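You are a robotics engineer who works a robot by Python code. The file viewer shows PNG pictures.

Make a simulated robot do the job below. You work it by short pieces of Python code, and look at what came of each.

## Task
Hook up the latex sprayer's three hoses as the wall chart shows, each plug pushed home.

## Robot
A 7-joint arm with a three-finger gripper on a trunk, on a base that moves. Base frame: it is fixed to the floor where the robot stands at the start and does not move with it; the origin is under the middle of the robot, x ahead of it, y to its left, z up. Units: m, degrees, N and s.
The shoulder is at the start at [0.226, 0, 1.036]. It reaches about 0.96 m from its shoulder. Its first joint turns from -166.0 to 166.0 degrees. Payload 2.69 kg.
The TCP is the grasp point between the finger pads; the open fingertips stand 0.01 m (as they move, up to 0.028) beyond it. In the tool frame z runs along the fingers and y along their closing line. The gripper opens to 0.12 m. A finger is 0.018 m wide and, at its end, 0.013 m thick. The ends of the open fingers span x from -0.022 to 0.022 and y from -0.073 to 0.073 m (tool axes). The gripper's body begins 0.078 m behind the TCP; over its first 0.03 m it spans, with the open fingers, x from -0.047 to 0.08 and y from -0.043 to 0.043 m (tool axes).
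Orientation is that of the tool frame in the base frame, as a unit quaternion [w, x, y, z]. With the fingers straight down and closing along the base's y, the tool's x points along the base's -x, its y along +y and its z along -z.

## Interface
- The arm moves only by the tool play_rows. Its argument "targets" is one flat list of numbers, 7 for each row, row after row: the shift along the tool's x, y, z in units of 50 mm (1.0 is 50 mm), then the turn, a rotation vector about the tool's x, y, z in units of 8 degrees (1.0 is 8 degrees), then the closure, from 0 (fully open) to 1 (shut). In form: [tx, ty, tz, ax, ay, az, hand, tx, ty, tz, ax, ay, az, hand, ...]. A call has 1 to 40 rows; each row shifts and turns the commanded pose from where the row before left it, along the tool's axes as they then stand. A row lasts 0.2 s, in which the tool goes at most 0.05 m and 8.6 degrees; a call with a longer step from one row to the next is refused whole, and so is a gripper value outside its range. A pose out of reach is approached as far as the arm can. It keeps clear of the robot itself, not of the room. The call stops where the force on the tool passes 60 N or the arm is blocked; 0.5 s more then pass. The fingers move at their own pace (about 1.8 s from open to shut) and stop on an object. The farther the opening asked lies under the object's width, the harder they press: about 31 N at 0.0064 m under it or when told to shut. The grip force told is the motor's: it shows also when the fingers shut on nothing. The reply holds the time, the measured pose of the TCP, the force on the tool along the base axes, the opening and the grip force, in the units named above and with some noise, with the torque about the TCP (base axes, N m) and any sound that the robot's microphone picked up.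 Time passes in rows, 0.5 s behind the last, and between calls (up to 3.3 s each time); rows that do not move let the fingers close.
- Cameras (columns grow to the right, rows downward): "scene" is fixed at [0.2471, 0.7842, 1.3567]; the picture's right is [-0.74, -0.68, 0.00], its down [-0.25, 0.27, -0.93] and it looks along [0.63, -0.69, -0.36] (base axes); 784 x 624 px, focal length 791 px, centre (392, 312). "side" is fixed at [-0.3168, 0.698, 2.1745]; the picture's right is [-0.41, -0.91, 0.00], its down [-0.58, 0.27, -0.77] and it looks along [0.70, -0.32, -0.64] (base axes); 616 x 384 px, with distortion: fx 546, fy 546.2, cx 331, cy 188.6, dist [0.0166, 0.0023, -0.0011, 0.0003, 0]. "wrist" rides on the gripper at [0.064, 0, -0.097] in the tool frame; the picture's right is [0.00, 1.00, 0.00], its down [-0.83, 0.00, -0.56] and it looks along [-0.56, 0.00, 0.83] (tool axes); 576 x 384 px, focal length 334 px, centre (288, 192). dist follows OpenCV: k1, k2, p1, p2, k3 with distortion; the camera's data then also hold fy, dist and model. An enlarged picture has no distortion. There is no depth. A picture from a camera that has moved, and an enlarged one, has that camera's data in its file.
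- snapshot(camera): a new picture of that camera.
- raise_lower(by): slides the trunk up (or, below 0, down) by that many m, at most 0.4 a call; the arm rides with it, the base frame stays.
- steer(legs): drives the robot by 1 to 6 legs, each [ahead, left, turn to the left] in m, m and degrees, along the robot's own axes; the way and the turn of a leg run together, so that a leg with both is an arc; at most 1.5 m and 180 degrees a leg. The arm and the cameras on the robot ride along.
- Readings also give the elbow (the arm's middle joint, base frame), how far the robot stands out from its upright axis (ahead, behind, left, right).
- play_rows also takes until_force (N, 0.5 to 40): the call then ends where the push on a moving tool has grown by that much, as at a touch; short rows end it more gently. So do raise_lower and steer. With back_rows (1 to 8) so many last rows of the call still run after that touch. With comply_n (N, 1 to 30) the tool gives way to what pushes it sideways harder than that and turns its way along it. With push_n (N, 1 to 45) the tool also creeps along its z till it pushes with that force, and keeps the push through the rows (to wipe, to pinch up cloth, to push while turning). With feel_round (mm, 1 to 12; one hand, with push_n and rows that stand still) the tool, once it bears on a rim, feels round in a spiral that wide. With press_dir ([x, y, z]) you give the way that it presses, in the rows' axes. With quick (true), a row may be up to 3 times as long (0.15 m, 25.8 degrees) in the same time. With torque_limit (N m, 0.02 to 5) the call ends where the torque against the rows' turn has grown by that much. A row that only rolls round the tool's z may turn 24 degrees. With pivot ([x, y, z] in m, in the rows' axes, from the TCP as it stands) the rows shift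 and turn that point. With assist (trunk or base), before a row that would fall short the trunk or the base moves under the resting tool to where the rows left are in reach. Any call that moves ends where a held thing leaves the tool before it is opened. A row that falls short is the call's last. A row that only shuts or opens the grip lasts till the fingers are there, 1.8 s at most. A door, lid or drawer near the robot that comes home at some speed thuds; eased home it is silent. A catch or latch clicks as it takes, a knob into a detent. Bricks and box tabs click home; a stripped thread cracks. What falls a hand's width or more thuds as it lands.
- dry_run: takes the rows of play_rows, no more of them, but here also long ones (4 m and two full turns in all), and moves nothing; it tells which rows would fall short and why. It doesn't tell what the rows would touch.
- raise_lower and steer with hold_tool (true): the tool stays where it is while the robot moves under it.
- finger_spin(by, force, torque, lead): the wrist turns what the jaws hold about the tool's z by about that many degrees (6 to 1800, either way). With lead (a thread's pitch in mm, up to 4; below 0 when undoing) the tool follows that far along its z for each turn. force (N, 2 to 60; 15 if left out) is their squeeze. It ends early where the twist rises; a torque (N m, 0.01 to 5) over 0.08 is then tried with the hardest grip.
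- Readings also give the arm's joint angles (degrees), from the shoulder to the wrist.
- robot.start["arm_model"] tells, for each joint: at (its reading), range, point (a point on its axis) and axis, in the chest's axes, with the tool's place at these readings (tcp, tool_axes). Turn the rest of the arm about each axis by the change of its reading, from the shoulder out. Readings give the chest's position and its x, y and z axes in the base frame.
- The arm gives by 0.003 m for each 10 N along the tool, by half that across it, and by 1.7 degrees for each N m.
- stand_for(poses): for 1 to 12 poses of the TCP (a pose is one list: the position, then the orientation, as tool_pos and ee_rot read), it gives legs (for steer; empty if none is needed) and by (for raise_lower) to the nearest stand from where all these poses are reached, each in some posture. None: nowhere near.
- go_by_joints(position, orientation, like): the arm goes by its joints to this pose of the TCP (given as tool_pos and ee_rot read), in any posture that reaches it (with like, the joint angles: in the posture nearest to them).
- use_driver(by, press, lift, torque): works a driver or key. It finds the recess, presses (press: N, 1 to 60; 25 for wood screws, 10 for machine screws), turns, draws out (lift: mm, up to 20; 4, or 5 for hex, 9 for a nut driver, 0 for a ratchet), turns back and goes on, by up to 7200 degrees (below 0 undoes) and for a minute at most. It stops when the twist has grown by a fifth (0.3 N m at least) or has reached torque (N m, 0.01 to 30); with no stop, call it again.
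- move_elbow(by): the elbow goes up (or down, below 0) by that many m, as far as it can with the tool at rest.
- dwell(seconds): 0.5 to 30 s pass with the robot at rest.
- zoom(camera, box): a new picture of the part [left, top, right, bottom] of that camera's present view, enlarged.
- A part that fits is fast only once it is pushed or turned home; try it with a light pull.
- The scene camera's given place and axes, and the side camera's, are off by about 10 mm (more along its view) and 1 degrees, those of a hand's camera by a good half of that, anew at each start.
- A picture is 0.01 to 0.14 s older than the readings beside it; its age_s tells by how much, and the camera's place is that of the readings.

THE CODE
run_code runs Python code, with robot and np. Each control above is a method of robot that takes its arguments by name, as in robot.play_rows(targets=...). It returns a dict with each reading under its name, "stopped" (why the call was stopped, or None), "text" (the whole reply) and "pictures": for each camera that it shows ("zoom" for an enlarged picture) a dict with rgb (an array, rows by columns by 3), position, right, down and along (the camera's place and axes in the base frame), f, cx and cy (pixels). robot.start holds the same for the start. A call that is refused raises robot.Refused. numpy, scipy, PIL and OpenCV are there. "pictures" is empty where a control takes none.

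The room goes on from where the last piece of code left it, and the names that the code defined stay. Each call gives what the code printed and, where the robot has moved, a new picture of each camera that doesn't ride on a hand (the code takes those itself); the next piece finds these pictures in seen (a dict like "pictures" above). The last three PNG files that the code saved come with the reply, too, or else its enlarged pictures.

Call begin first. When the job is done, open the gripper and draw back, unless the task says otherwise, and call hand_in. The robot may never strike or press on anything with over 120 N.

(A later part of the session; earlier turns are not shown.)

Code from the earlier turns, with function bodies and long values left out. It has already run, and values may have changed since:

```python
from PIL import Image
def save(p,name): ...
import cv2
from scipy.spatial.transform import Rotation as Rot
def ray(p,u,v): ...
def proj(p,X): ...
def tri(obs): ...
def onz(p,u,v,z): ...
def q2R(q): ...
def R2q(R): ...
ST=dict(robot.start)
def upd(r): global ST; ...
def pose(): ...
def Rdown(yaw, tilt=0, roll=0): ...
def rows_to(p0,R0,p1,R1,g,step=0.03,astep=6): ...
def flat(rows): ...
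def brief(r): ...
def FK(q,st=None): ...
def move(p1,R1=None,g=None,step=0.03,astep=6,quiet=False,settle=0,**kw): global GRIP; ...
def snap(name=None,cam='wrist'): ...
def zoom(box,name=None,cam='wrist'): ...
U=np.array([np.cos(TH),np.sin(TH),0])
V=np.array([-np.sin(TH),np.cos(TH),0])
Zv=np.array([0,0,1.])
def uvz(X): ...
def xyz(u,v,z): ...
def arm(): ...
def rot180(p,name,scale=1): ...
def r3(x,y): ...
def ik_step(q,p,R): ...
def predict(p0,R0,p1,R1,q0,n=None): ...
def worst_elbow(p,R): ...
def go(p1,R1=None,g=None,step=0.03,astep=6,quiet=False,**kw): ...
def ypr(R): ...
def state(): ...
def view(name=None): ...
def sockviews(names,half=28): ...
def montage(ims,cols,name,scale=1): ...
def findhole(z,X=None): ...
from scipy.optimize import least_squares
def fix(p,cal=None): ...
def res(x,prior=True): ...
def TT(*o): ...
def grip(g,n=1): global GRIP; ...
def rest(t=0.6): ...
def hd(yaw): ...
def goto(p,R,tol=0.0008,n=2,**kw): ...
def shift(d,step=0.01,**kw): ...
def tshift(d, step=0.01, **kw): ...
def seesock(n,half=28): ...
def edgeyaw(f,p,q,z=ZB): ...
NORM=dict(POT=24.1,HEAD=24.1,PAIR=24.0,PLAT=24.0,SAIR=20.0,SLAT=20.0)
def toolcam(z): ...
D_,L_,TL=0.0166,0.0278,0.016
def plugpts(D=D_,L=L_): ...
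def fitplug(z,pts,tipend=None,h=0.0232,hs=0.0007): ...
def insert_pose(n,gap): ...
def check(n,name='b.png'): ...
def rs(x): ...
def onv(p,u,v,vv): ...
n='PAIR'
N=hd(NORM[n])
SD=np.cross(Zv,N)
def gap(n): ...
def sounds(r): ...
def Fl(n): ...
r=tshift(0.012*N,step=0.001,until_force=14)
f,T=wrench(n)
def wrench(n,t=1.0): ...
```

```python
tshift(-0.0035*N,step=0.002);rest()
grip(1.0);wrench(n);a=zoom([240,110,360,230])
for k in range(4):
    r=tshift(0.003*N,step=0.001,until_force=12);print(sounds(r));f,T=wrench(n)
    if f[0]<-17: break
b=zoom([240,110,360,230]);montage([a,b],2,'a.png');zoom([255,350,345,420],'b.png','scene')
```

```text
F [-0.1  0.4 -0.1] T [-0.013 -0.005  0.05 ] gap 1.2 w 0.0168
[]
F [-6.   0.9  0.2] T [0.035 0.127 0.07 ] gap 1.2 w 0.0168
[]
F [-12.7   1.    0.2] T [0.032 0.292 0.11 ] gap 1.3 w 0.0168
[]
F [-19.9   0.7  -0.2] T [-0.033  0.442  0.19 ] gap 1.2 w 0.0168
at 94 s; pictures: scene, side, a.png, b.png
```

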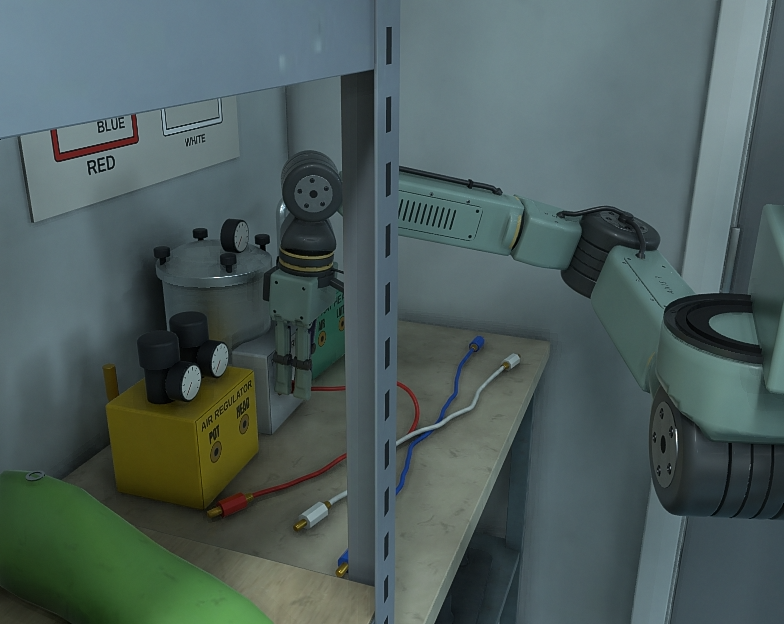

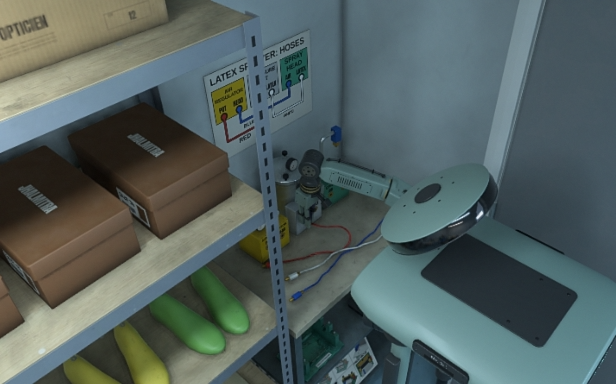

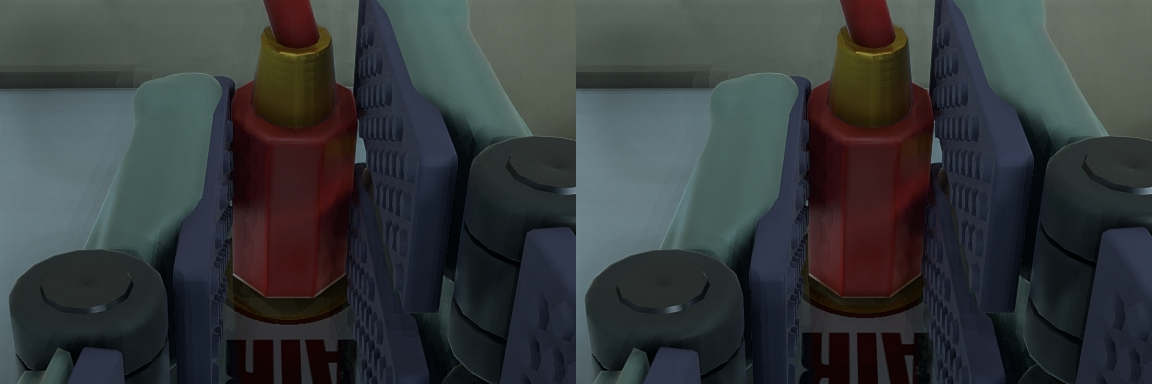

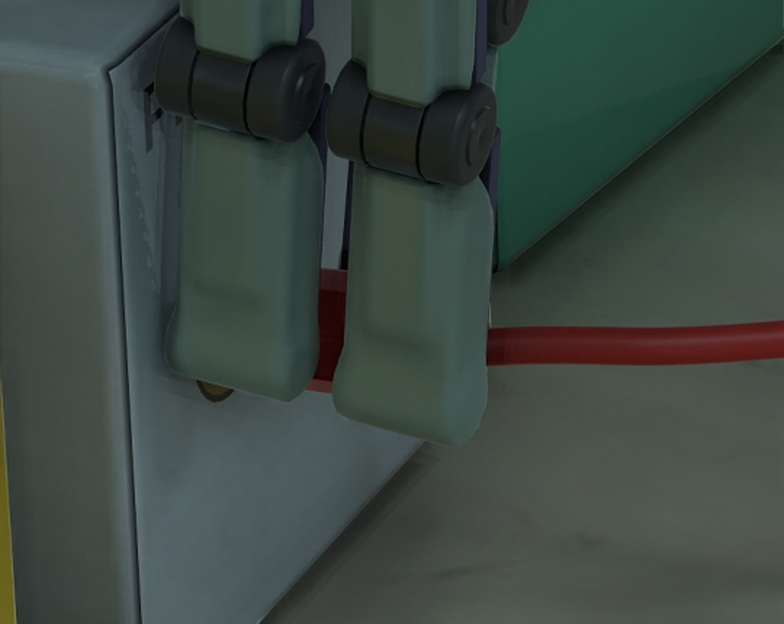

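```python
def unload(n,tol=1.5):
    N=hd(NORM[n]);SDn=np.cross(Zv,N)
    for k in range(4):
        f,T=wrench(n,0.6)
        if np.abs(f).max()<tol: break
        tshift(N*f[0]/2300+SDn*f[1]/3000+Zv*f[2]/2300,step=0.002)
unload(n)
grip(1-0.026/0.12);rest()
tshift(-0.02*N,step=0.004);wrench(n)
zoom([240,150,360,270],'a.png');zoom([255,360,325,410],'b.png','scene')
```

```text
F [-19.9   0.7   0.4] T [-0.011  0.443  0.15 ] gap 1.2 w 0.0168
F [-0.3  0.2 -0. ] T [0.069 0.057 0.17 ] gap 1.2 w 0.0168
F [-0.2  0.3 -0.1] T [ 0.002 -0.045 -0.02 ] gap 21.7 w 0.0261
at 100 s; pictures: scene, side, a.png, b.png
```

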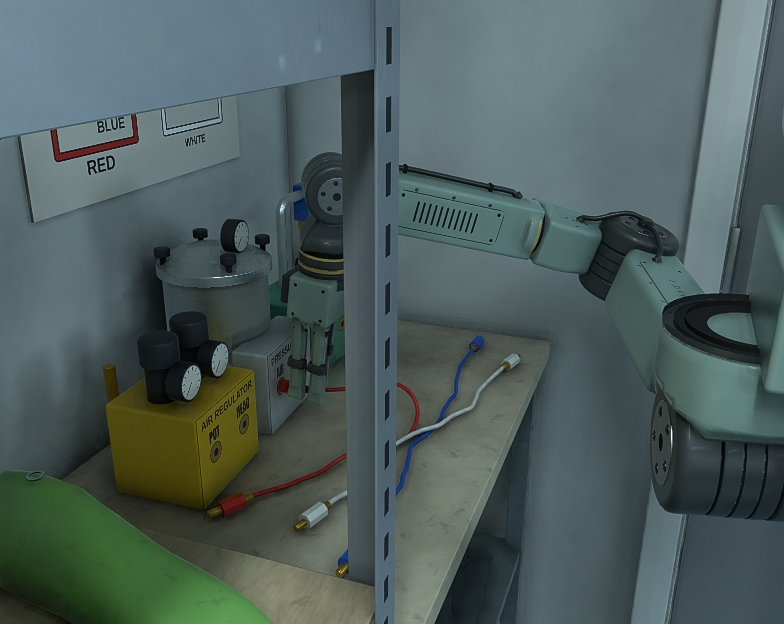

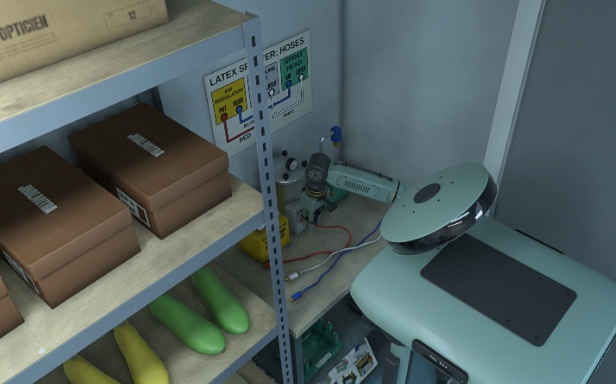

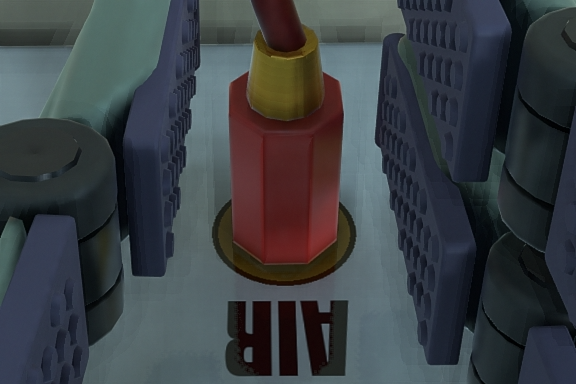

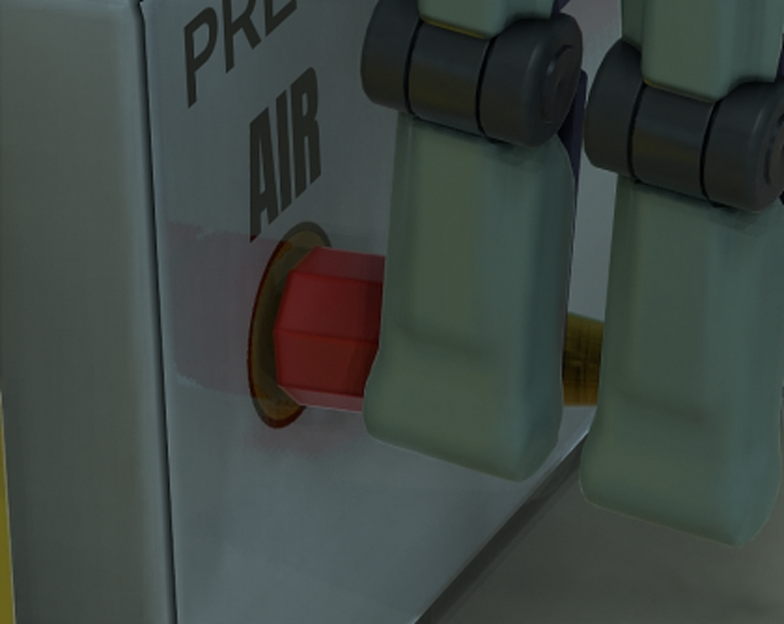

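```python
tshift(0.015*N,step=0.004);rest()
grip(1.0);wrench(n);a=zoom([240,110,360,230])
for k in range(6):
    r=tshift(0.003*N,step=0.001,until_force=12);print(sounds(r));f,T=wrench(n,0.6)
    if f[0]<-22: break
b=zoom([240,110,360,230]);montage([a,b],2,'a.png');zoom([255,360,325,410],'b.png','scene')
```

```text
F [-0.7 -1.2 -0.3] T [0.015 0.059 0.01 ] gap 6.8 w 0.0169
[]
F [-9.3 -0.3  0.4] T [-0.028  0.232  0.04 ] gap 6.7 w 0.0169
['heard: snap']
F [-13.6   0.1   0.2] T [-0.032  0.321  0.09 ] gap 5.9 w 0.0169
[]
F [-21.1  -0.7   0.5] T [-0.009  0.398  0.07 ] gap 5.9 w 0.0169
[]
F [-28.4   0.9  -0.1] T [0.009 0.609 0.19 ] gap 4.9 w 0.0169
at 109 s; pictures: scene, side, a.png, b.png
```

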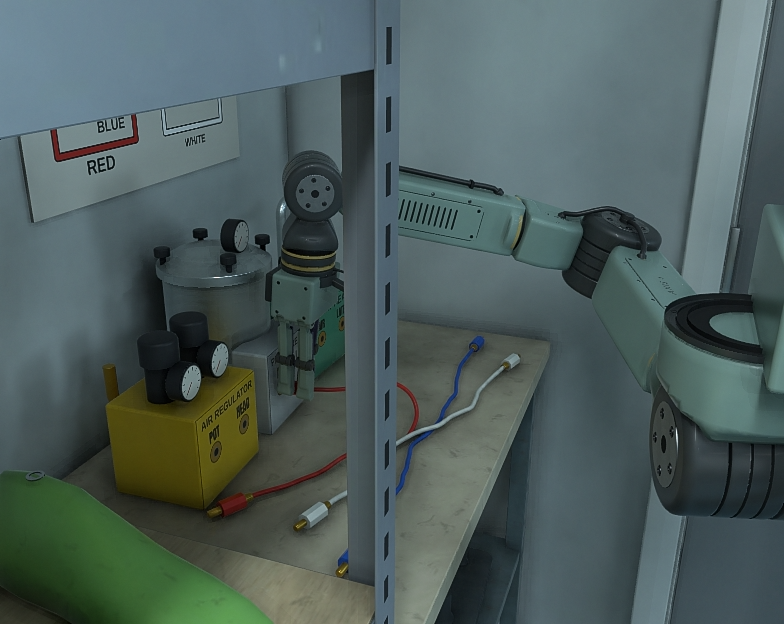

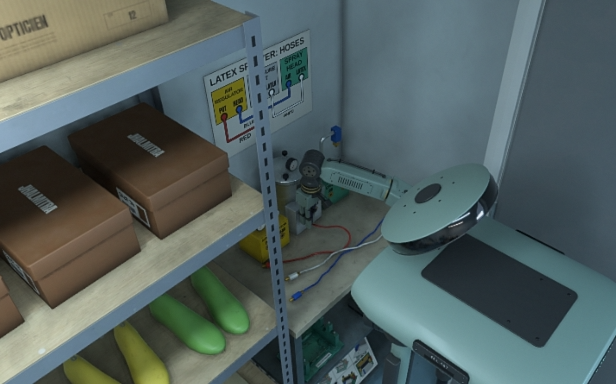

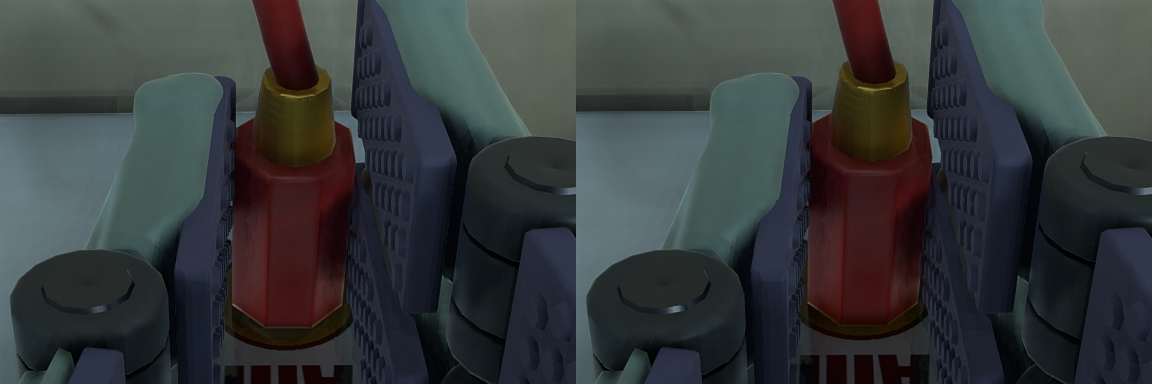

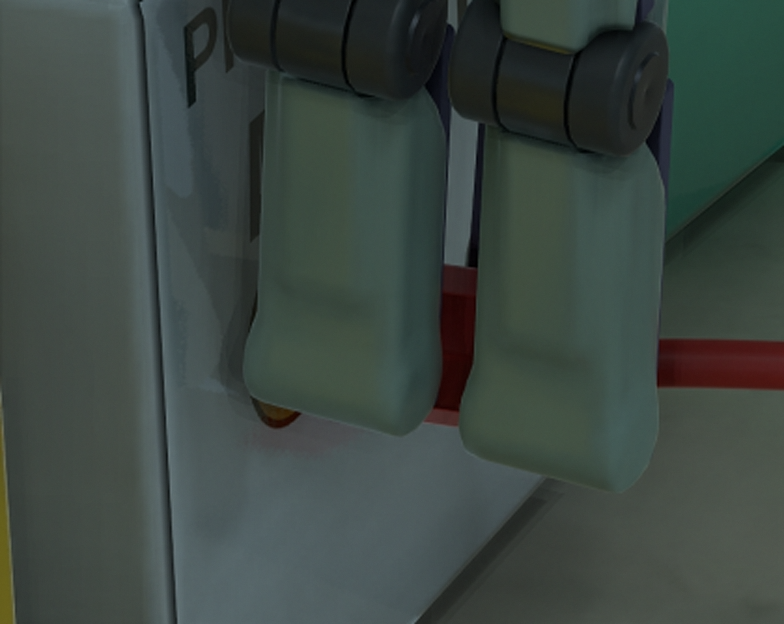

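```python
unload(n)
r=tshift(-0.0025*N,step=0.001);print(sounds(r));wrench(n)
unload(n)
grip(1-0.028/0.12);rest()
tshift(-0.008*N+0.035*Zv,step=0.006);rest()
zoom([255,360,325,410],'b.png','scene')
go(xyz(0.86,-0.10,1.02),Rdown(23,0),g=0.0);rest()
a=view()
go(xyz(0.84,-0.02,1.02),Rdown(70,0));rest()
b=view();montage([a,b],2,'a.png');VA,VB=a,b
```

```text
F [-28.4   0.6  -0.4] T [0.014 0.596 0.18 ] gap 4.9 w 0.0169
F [ 6.5 -0.7 -0. ] T [-0.007 -0.041  0.01 ] gap 4.3 w 0.0169
F [ 0.  -0.2  0.2] T [-0.002  0.045  0.04 ] gap 4.3 w 0.0169
[]
F [ 6.5 -0.1  0.1] T [-0.026 -0.01   0.07 ] gap 4.4 w 0.0169
F [ 6.7 -0.5 -0. ] T [ 0.012 -0.071  0.06 ] gap 4.3 w 0.0169
F [-0.5  2.3  0.1] T [0.084 0.116 0.12 ] gap 4.5 w 0.0169
F [-0.7  0.8 -0.2] T [0.018 0.189 0.09 ] gap 4.3 w 0.0169
  tcp [ 0.8598 -0.1003  1.0206] yaw,tilt,roll [23.   0.2 -0.3] F [0.8 0.4 0.8] w 0.1127 gf 0.1 elbow [ 0.571 -0.293  1.16 ] q [75.9, 107.3, -68.4, 109.5, 113.8, -103.4, 39.8]
  tcp [ 0.8403 -0.0187  1.0207] yaw,tilt,roll [70.2  0.1  0.2] F [-0.3  0.5 -0.4] w 0.1199 gf 0.0 elbow [ 0.612 -0.28   1.152] q [68.5, 105.9, -64.9, 115.6, 116.1, -104.2, 7.0]
at 127 s; pictures: scene, side, b.png, a.png
```

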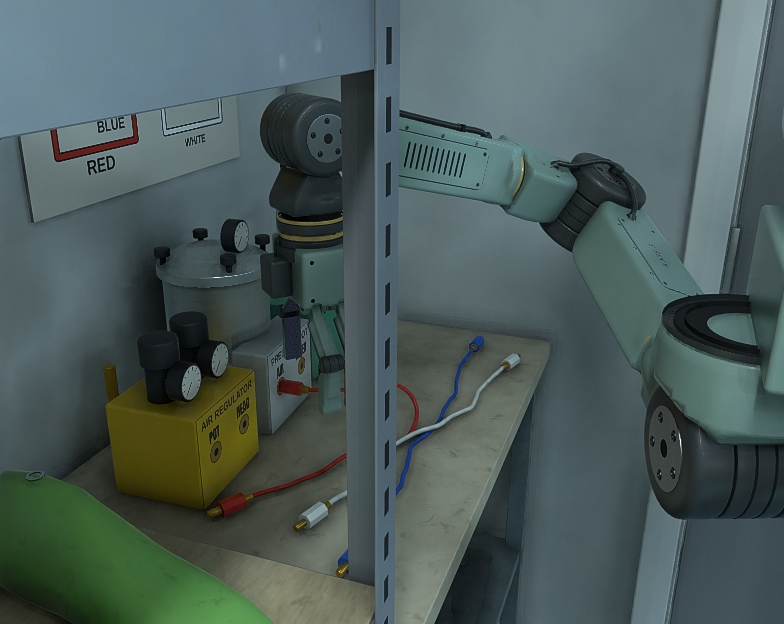

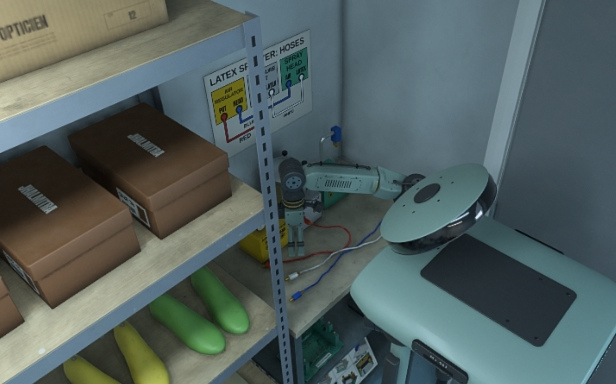

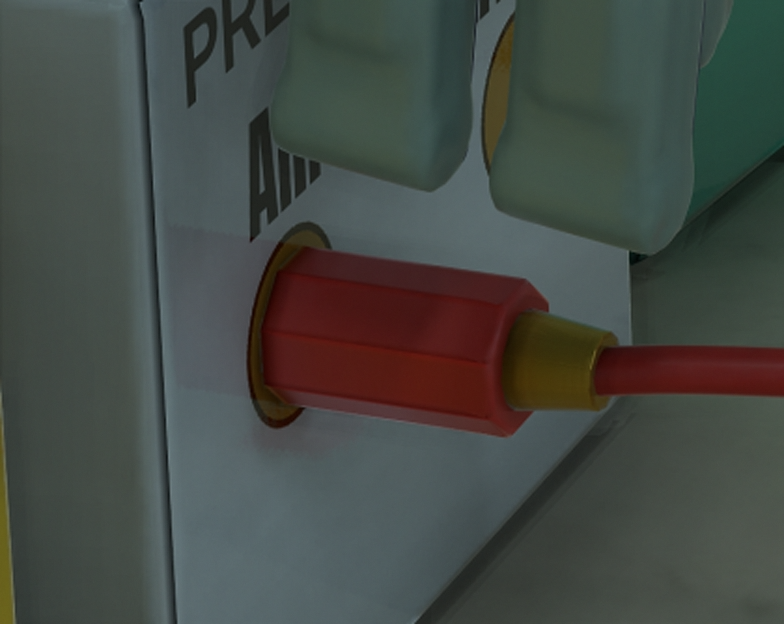

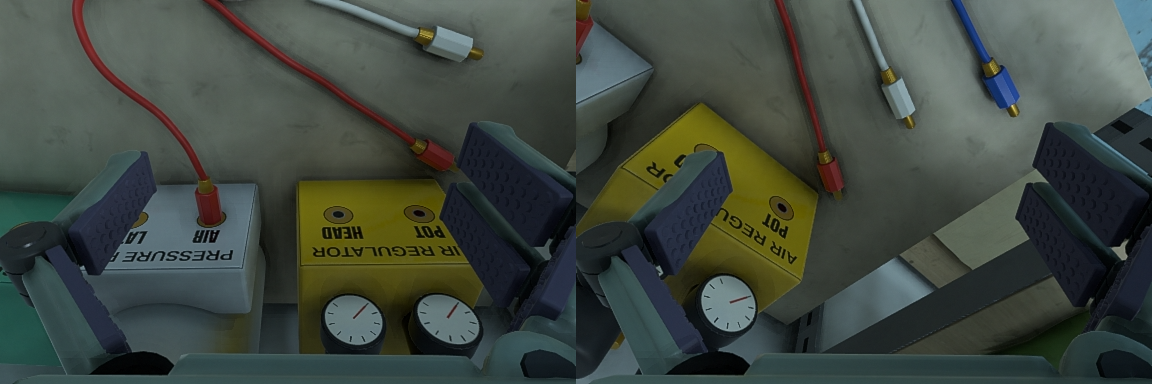

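```python
def topmap(views,name,z=0.864,u0=0.66,u1=1.0,v0=-0.58,v1=0.17,res=0.0006):
    vs=np.arange(v1,v0,-res);us=np.arange(u1,u0,-res);VV,UU=np.meshgrid(vs,us)
    X=UU[...,None]*U+VV[...,None]*V+z*Zv;out=[]
    for w in views:
        f=fix(w);uv=proj(f,X.reshape(-1,3)).reshape(*UU.shape,2).astype(np.float32)-0.5
        im=cv2.remap(np.asarray(w['rgb']).astype('uint8'),uv[...,0],uv[...,1],cv2.INTER_CUBIC)
        im=np.clip(im*1.5,0,255).astype('uint8')
        for vv in np.arange(-0.55,0.16,0.05):
            x=int((v1-vv)/res);cv2.line(im,(x,0),(x,8),(255,255,0),1);cv2.putText(im,'%.2f'%vv,(x-18,22),0,0.4,(255,255,0),1)
        for uu in np.arange(0.7,0.99,0.05):
            y=int((u1-uu)/res);cv2.line(im,(0,y),(8,y),(255,255,0),1);cv2.putText(im,'%.2f'%uu,(10,y+4),0,0.4,(255,255,0),1)
        out.append(Image.fromarray(im))
    montage(out,1,name)
go(xyz(0.76,-0.16,1.08),Rdown(23,0));rest()
a=view();topmap([a],'a.png');rot180(a,'b.png',1.5)
```

```text
tcp [ 0.7593 -0.159   1.0807] yaw,tilt,roll [22.8 -0.   0. ] F [-0.  -0.1  0.3] w 0.1199 gf 0.0 elbow [ 0.456 -0.308  1.182] q [95.3, 110.4, -57.0, 114.3, 123.8, -108.6, 31.1]
at 130 s; pictures: scene, side, a.png, b.png
```

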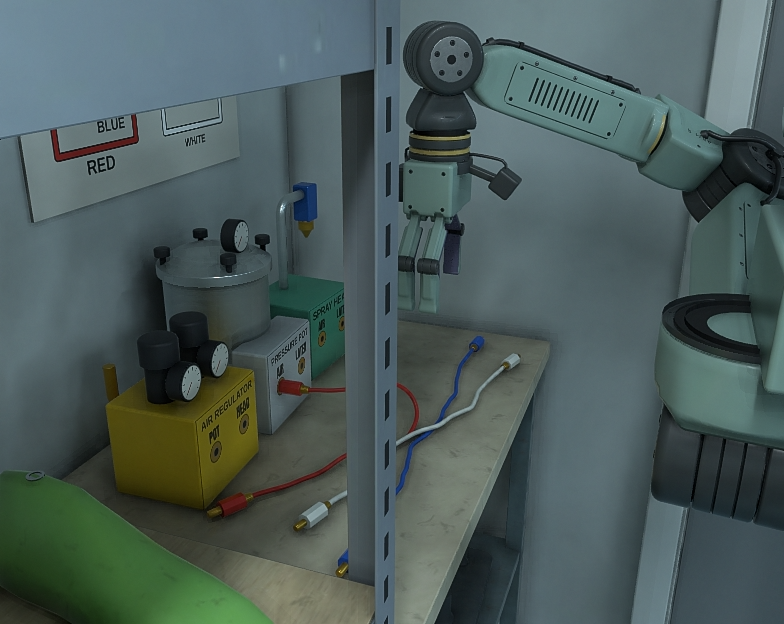

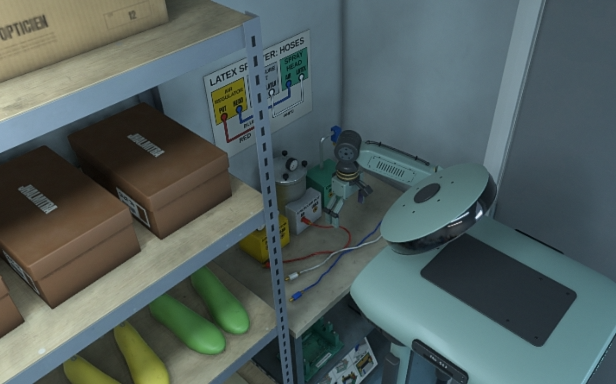

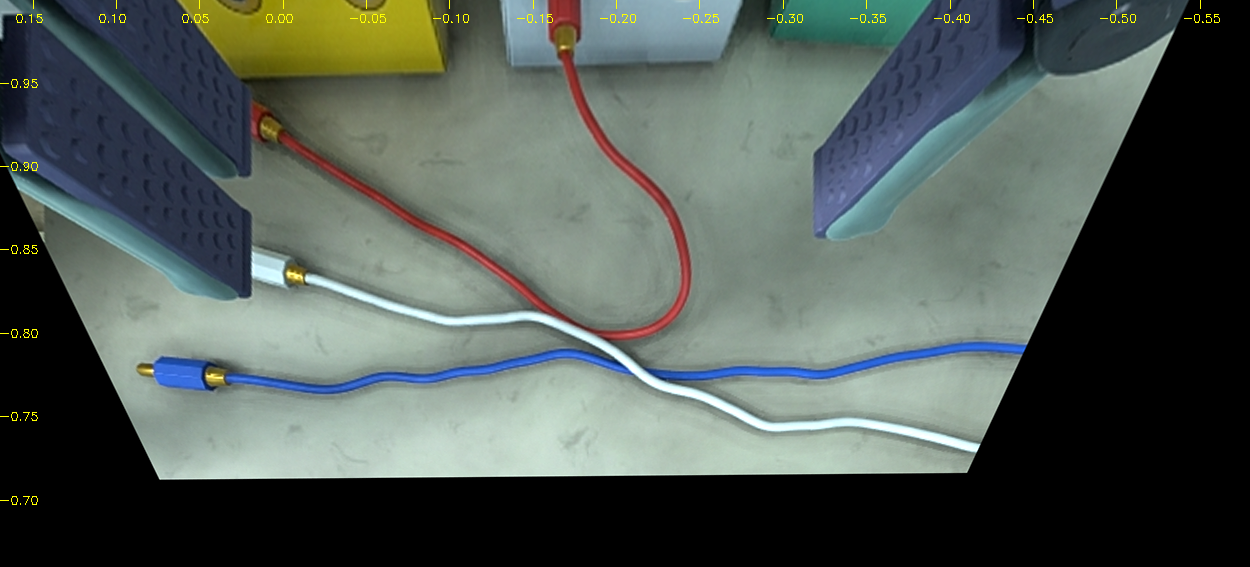

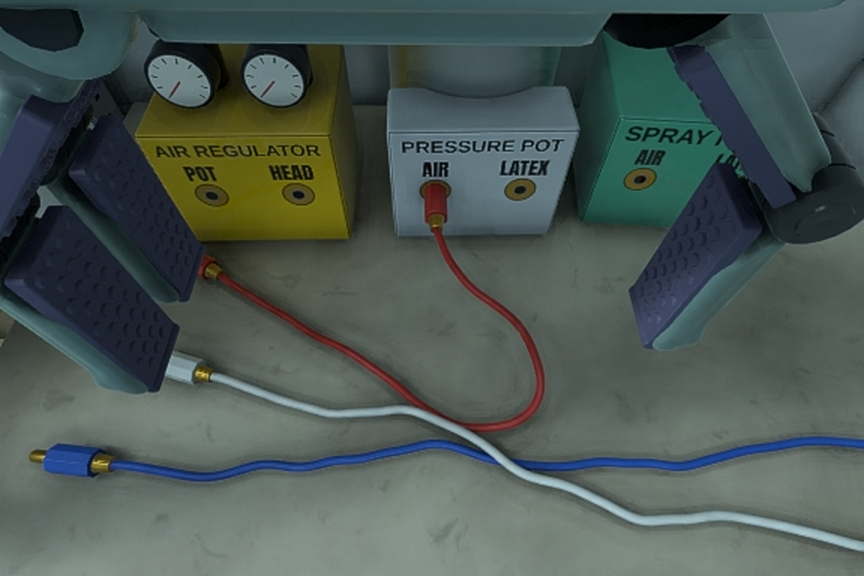

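```python
def prism(D=D_,L=L_):
    a=D/2/np.cos(np.pi/8);t=np.pi/8+np.arange(8)*np.pi/4
    return np.array([(x,a*np.cos(k),a*np.sin(k)) for x in (0,-L) for k in t])
PRISM=prism()
def cmask(z,col):
    im=cv2.GaussianBlur(np.asarray(z['rgb']).astype(np.float32),(0,0),1.0);r,g,b=im[...,0],im[...,1],im[...,2]
    if col=='blue': return (b>1.7*r)&(b>1.35*g)&(b>35)
    if col=='red': return (r>1.6*g)&(r>1.5*b)&(r>25)
    return (b>r*1.06)&(g>r*1.03)&(b>g*0.97)&(g>70)
def drawplug(im,f,t,R,c=(0,255,0)):
    uv=proj(f,t+PRISM@R.T)-0.5;P=lambda i:tuple(int(round(x*8)) for x in uv[i])
    for i in range(8):
        for a,b in ((i,(i+1)%8),(8+i,8+(i+1)%8),(i,8+i)): cv2.line(im,P(a),P(b),c,1,cv2.LINE_AA,3)
def hover(face,yaw,name='a.png',h=0.925,w=0.034):
    goto(np.r_[face[:2],0]-0.012*hd(yaw)-0.025*hd(yaw)*0+Zv*h-0.025*hd(yaw),Rdown(yaw,8),g=1-w/0.12,step=0.02);state()
    a=view();c=proj(fix(a),np.r_[face[:2],0.868]-0.014*hd(yaw))
    z=zoom([c[0]-90,c[1]-60,c[0]+90,c[1]+60]);montage([a,z],2,name);return z
go(xyz(0.78,-0.40,1.0),Rdown(-60,8),g=0.7)
ZP=hover(xyz(0.7855,-0.514,0),-71)
```

```text
tcp [ 0.78   -0.4008  1.001 ] yaw,tilt,roll [-60.4   8.   -0.3] F [-1.1  0.4 -0.7] w 0.0361 gf 0.1 elbow [ 0.424 -0.309  1.177] q [101.6, 111.7, -80.9, 93.8, 104.3, -95.5, 78.0]
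  tcp [ 0.7887 -0.4761  0.9248] yaw,tilt,roll [-71.1   8.   -0.3] F [-0.2  0.3  0.6] w 0.034 gf 0.1 elbow [ 0.454 -0.324  1.134] q [96.7, 105.3, -89.6, 82.2, 97.1, -91.4, 79.7]
at 136 s; pictures: scene, side, a.png
```

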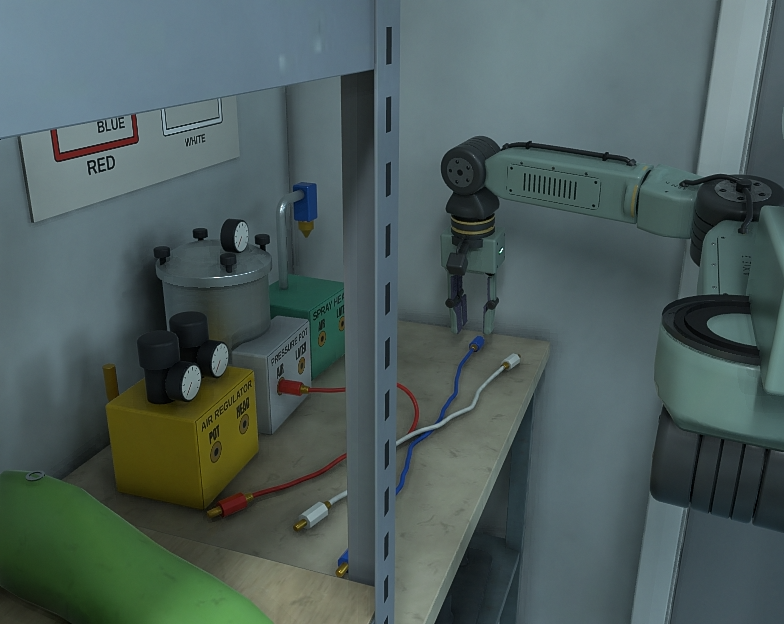

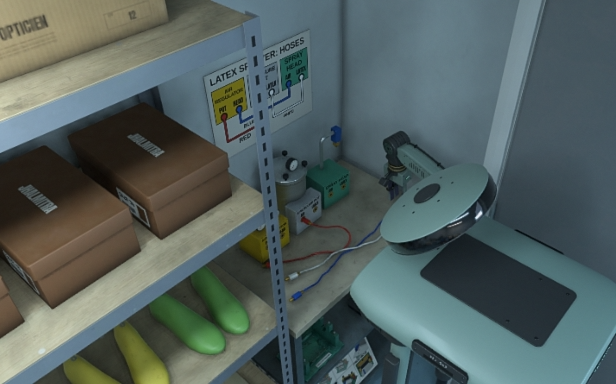

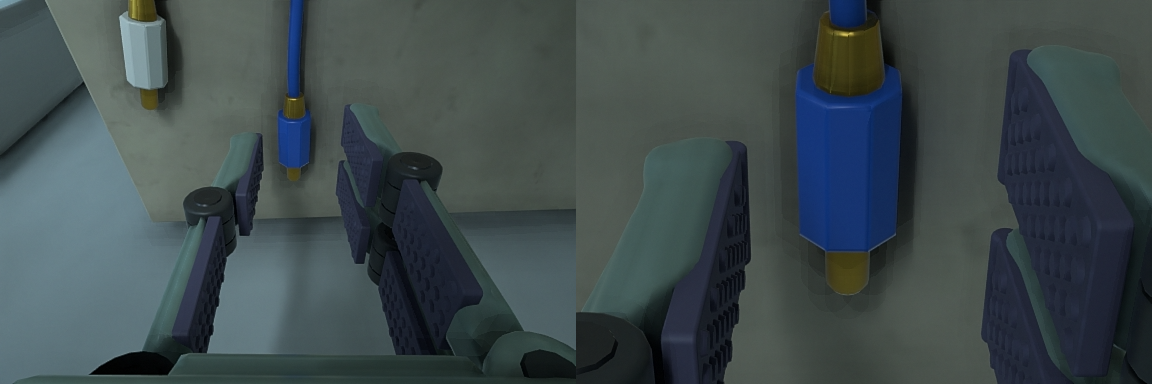

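```python
def fitbench(z,pts,guess,yaw,off=576):
    f=fix(z);P=plugpts()
    def rs(x):
        R=Rot.from_euler('ZYX',[x[3],0,x[4]]).as_matrix();o=[]
        for k,uv in pts.items(): o+=list((proj(f,x[:3]+R@P[k])-(np.array(uv)-[off,0]))/2)
        return np.array(o+[(x[2]-0.8683)/0.0007,x[4]/0.05])
    s=least_squares(rs,np.r_[guess[:2],0.8683,np.radians(yaw),0],x_scale=[1e-3]*3+[0.02]*2)
    print('face',uvz(s.x[:3]),'yaw',np.degrees(s.x[3:]).round(1),'res',s.fun.round(1));return s.x[:3],np.degrees(s.x[3])
def descend(face,yaw,back=0.0245):
    tp=np.r_[face[:2],0]-back*hd(yaw)
    goto(tp+Zv*0.900,Rdown(yaw,8),step=0.012)
    r=tshift([0,0,-0.014],step=0.0015,until_force=2.5);print(r['stopped']);rest();state()
    a=view();z=zoom([215,100,395,220]);montage([a,z],2,'a.png');return z
face,yaw=fitbench(ZP,dict(rtl=(826,110),rtr=(868,108),rul=(797,91),rur=(902,89),ftl=(827,251),ftr=(866,250),ful=(800,235),fur=(896,234)),xyz(0.785,-0.514,0),-71)
ZG=descend(face,yaw)
```

```text
face [ 0.7832 -0.5065  0.8679] yaw [-70.    0.4] res [-0.3 -1.5  1.2 -0.6 -1.1  0.  -0.4  1.   0.1  0.4  0.9  0.9 -0.2 -0.2 -0.3  0.3 -0.6  0.1]
stopped in row 9: the force on the tool changed by as much as was asked; the commanded pose now lies on the row's line, as far along as the tool got
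  tcp [ 0.7856 -0.4828  0.8945] yaw,tilt,roll [-69.8   8.   -0.4] F [-0.1 -0.2  0.2] w 0.034 gf 0.0 elbow [ 0.446 -0.327  1.118] q [97.4, 102.9, -91.5, 83.2, 95.1, -88.9, 78.5]
at 142 s; pictures: scene, side, a.png
```

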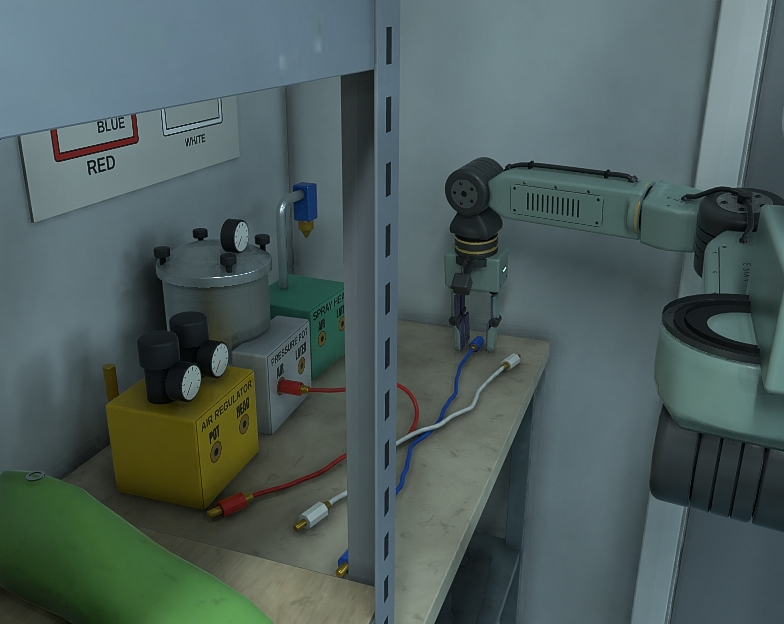

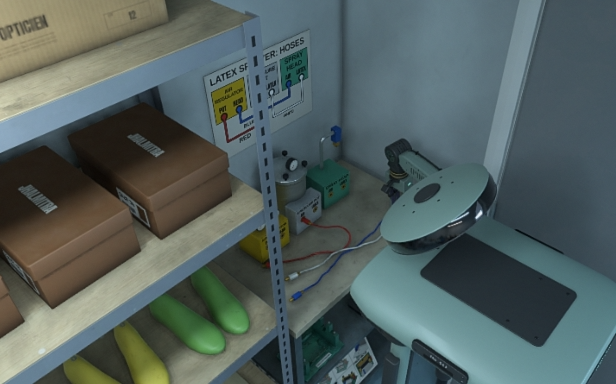

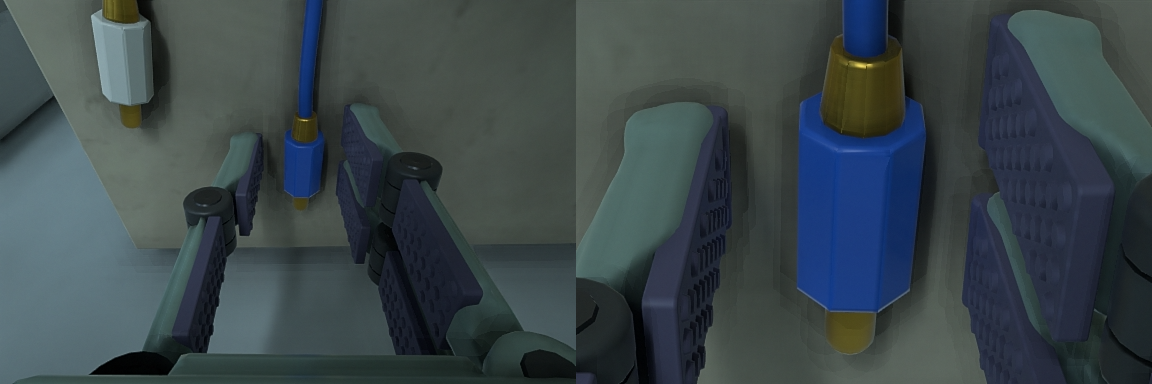

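```python
pts=dict(rtl=(838,150),rtr=(889,150),rul=(800,132),rur=(925,132),rll=(800,102),rlr=(924,102),ftl=(831,311),ftr=(875,311),ful=(797,290),fur=(910,290))
pts={k:(u-576,v) for k,(u,v) in pts.items()}
fitplug(ZG,pts,(851-576,355),hs=0.01)
tshift(-0.001*hd(yaw)-0.0005*Zv)
grip(1.0);state()
tshift(Zv*0.03,step=0.006);rest();state()
zoom([215,110,365,230],'b.png')
```

```text
face fwd,left,up mm [ 24.35  -0.68 -26.03] roll,pitch(down+),yaw [ 0.54 -0.22 -0.51] res [-0.8  0.4  0.9  1.  -0.4 -1.8  0.3 -0.4  0.1 -0.2 -1.5  1.2 -0.1  0.   2.1  0.5  0.6 -1.  -0.4  0.2 -0.7  0.2 -0.3  0.2 -0.1 -0.2]
  tcp [ 0.7858 -0.4796  0.8934] yaw,tilt,roll [-69.8   8.   -0.4] F [-0.5 -1.  -0.5] w 0.0168 gf 30.4 elbow [ 0.45  -0.328  1.121] q [97.4, 102.9, -91.5, 83.4, 95.0, -88.9, 78.7]
  tcp [ 0.7859 -0.4806  0.9246] yaw,tilt,roll [-69.8   8.   -0.4] F [ 0.8  0.3 -0.2] w 0.0 gf 24.8 elbow [ 0.449 -0.323  1.132] q [97.0, 104.6, -89.2, 81.8, 96.4, -91.6, 77.7]
at 146 s; pictures: scene, side, b.png
```

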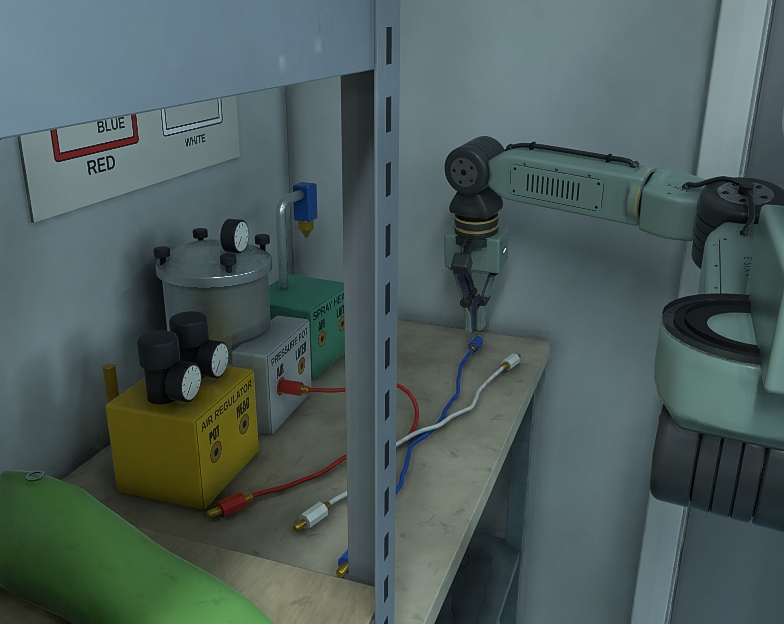

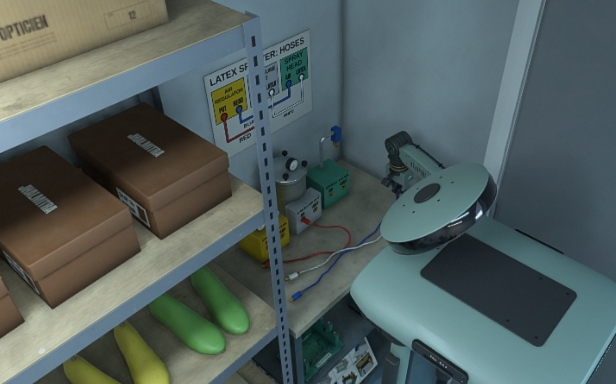

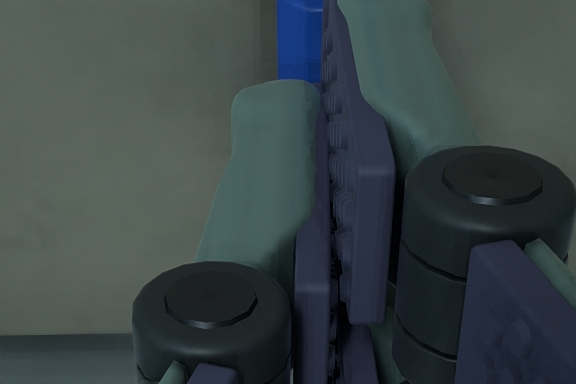

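```python
TILT=4.0;R_nom=Rdown(0,TILT).T
def hover(face,yaw,name='a.png',h=0.925,w=0.034):
    goto(np.r_[face[:2],0]-0.035*hd(yaw)+Zv*h,Rdown(yaw,TILT),g=1-w/0.12,step=0.02);state()
    a=view();c=proj(fix(a),np.r_[face[:2],0.868]-0.014*hd(yaw))
    z=zoom([c[0]-90,c[1]-60,c[0]+90,c[1]+60]);montage([a,z],2,name);return z
def descend(face,yaw,back=0.0225):
    tp=np.r_[face[:2],0]-back*hd(yaw)
    goto(tp+Zv*0.897,Rdown(yaw,TILT),step=0.012)
    r=tshift([0,0,-0.013],step=0.0012,until_force=2.5);print(r['stopped'])
    for k in range(4):
        r=rest(0.8);fz=r['mean force'][2];print('fz',fz,'z',r['tool_pos'][2])
        if fz>0.8: break
        tshift([0,0,-0.0008])
    state();a=view();z=zoom([215,100,395,220]);montage([a,z],2,'a.png');return z
grip(1-0.034/0.12)
ZP=hover(face,yaw)
```

```text
tcp [ 0.7847 -0.4727  0.9239] yaw,tilt,roll [-70.3   3.8   0.2] F [-0.3  0.5  0. ] w 0.0339 gf 0.0 elbow [ 0.449 -0.326  1.122] q [97.0, 103.4, -87.8, 80.4, 99.2, -93.3, 77.2]
at 150 s; pictures: scene, side, a.png
```

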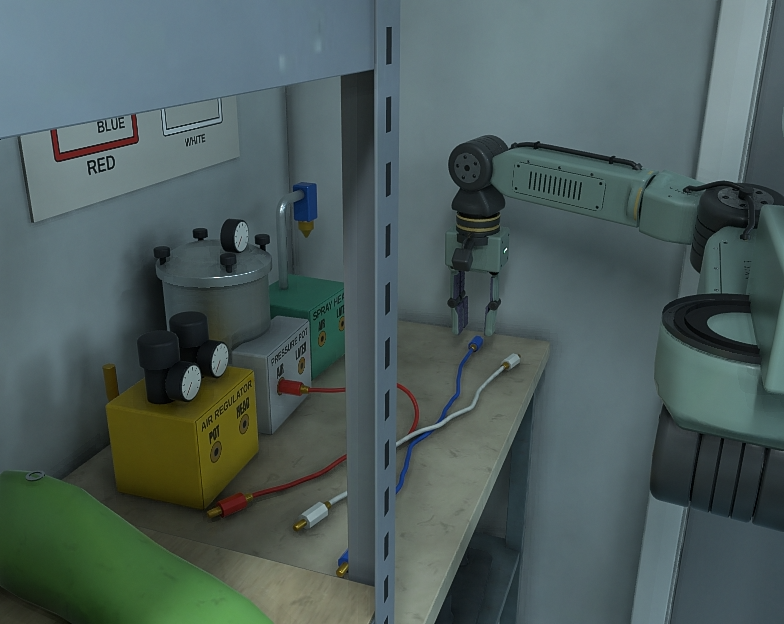

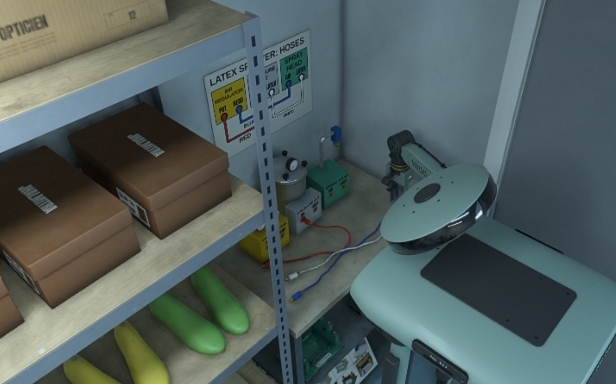

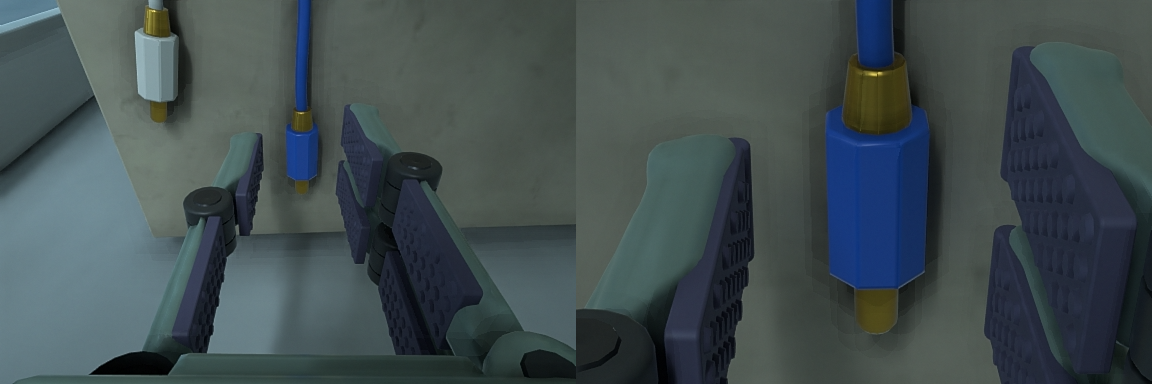

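```python
face,yaw=fitbench(ZP,dict(rtl=(857,145),rtr=(899,145),rul=(826,131),rur=(930,130),ftl=(858,289),ftr=(897,289),ful=(829,275),fur=(926,273)),face,yaw)
ZG=descend(face,yaw)
```

```text
face [ 0.7857 -0.5071  0.8682] yaw [-68.4   1.1] res [-0.4  0.1  0.7 -0.3 -0.1  0.1 -0.1 -0.2 -0.1  0.5  0.4  0.3  0.5 -0.4 -0.7  0.1 -0.1  0.4]
stopped in row 8: the force on the tool changed by as much as was asked; the commanded pose now lies on the row's line, as far along as the tool got
fz 0.1 z 0.8927
fz -0.13 z 0.8921
fz 0.0 z 0.8907
fz 0.24 z 0.8903
  tcp [ 0.7857 -0.4842  0.8902] yaw,tilt,roll [-68.5   3.9   0.3] F [ 0.4 -0.1  1.4] w 0.0339 gf 0.1 elbow [ 0.452 -0.33   1.106] q [96.6, 100.8, -90.2, 79.2, 97.1, -90.7, 74.3]
at 160 s; pictures: scene, side, a.png
```

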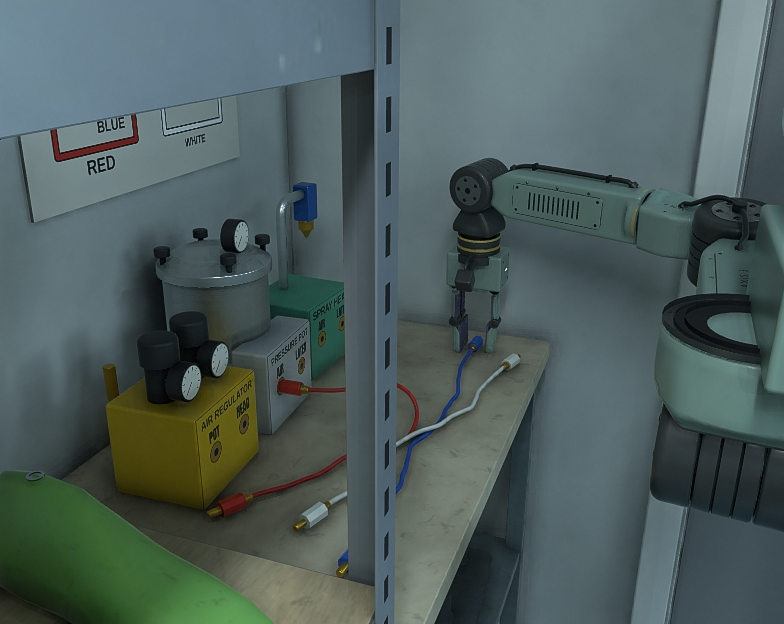

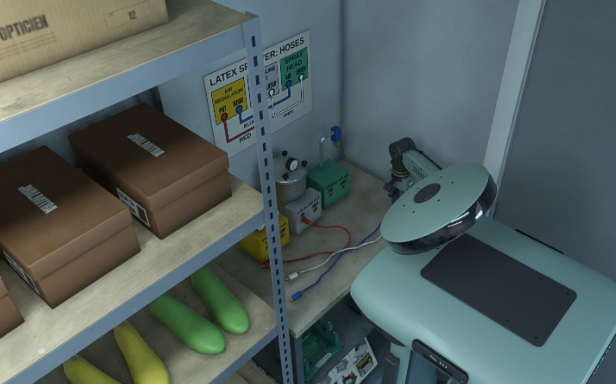

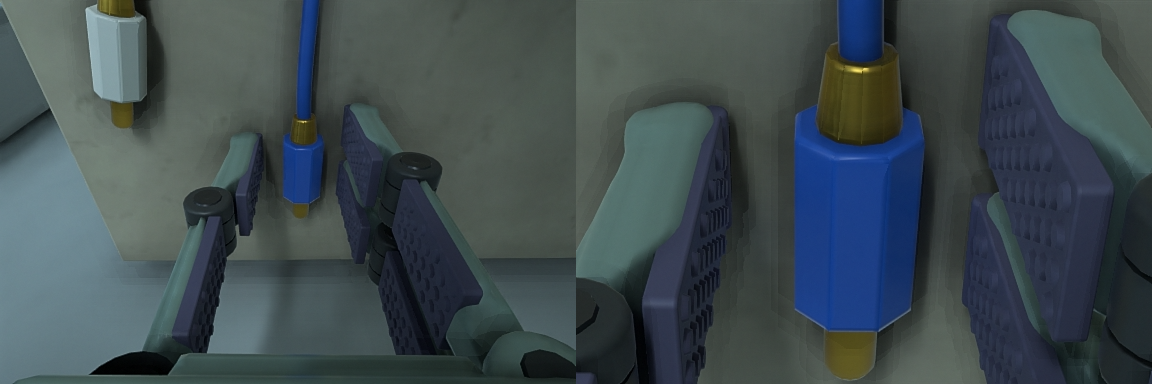

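```python
def pick():
    grip(1.0);state();h=pose()[0][2]-0.8683
    tshift(Zv*0.006,step=0.002);tshift(Zv*0.024,step=0.006);rest();state()
    z=zoom([215,110,365,230],'b.png');print('h',h);return z,h
ZH,hh=pick()
```

```text
tcp [ 0.7862 -0.4845  0.8895] yaw,tilt,roll [-68.5   3.7   0.3] F [ 1.1 -0.2  1.4] w 0.0169 gf 30.9 elbow [ 0.452 -0.33   1.106] q [96.6, 100.8, -90.1, 79.3, 97.1, -90.6, 74.3]
  tcp [ 0.786  -0.483   0.9179] yaw,tilt,roll [-68.5   3.8   0.2] F [ 0.3  0.5 -1.3] w 0.0169 gf 31.0 elbow [ 0.451 -0.326  1.12 ] q [96.3, 102.5, -88.0, 77.9, 98.2, -93.3, 73.6]
h 0.021199999999999997
at 163 s; pictures: scene, side, b.png
```

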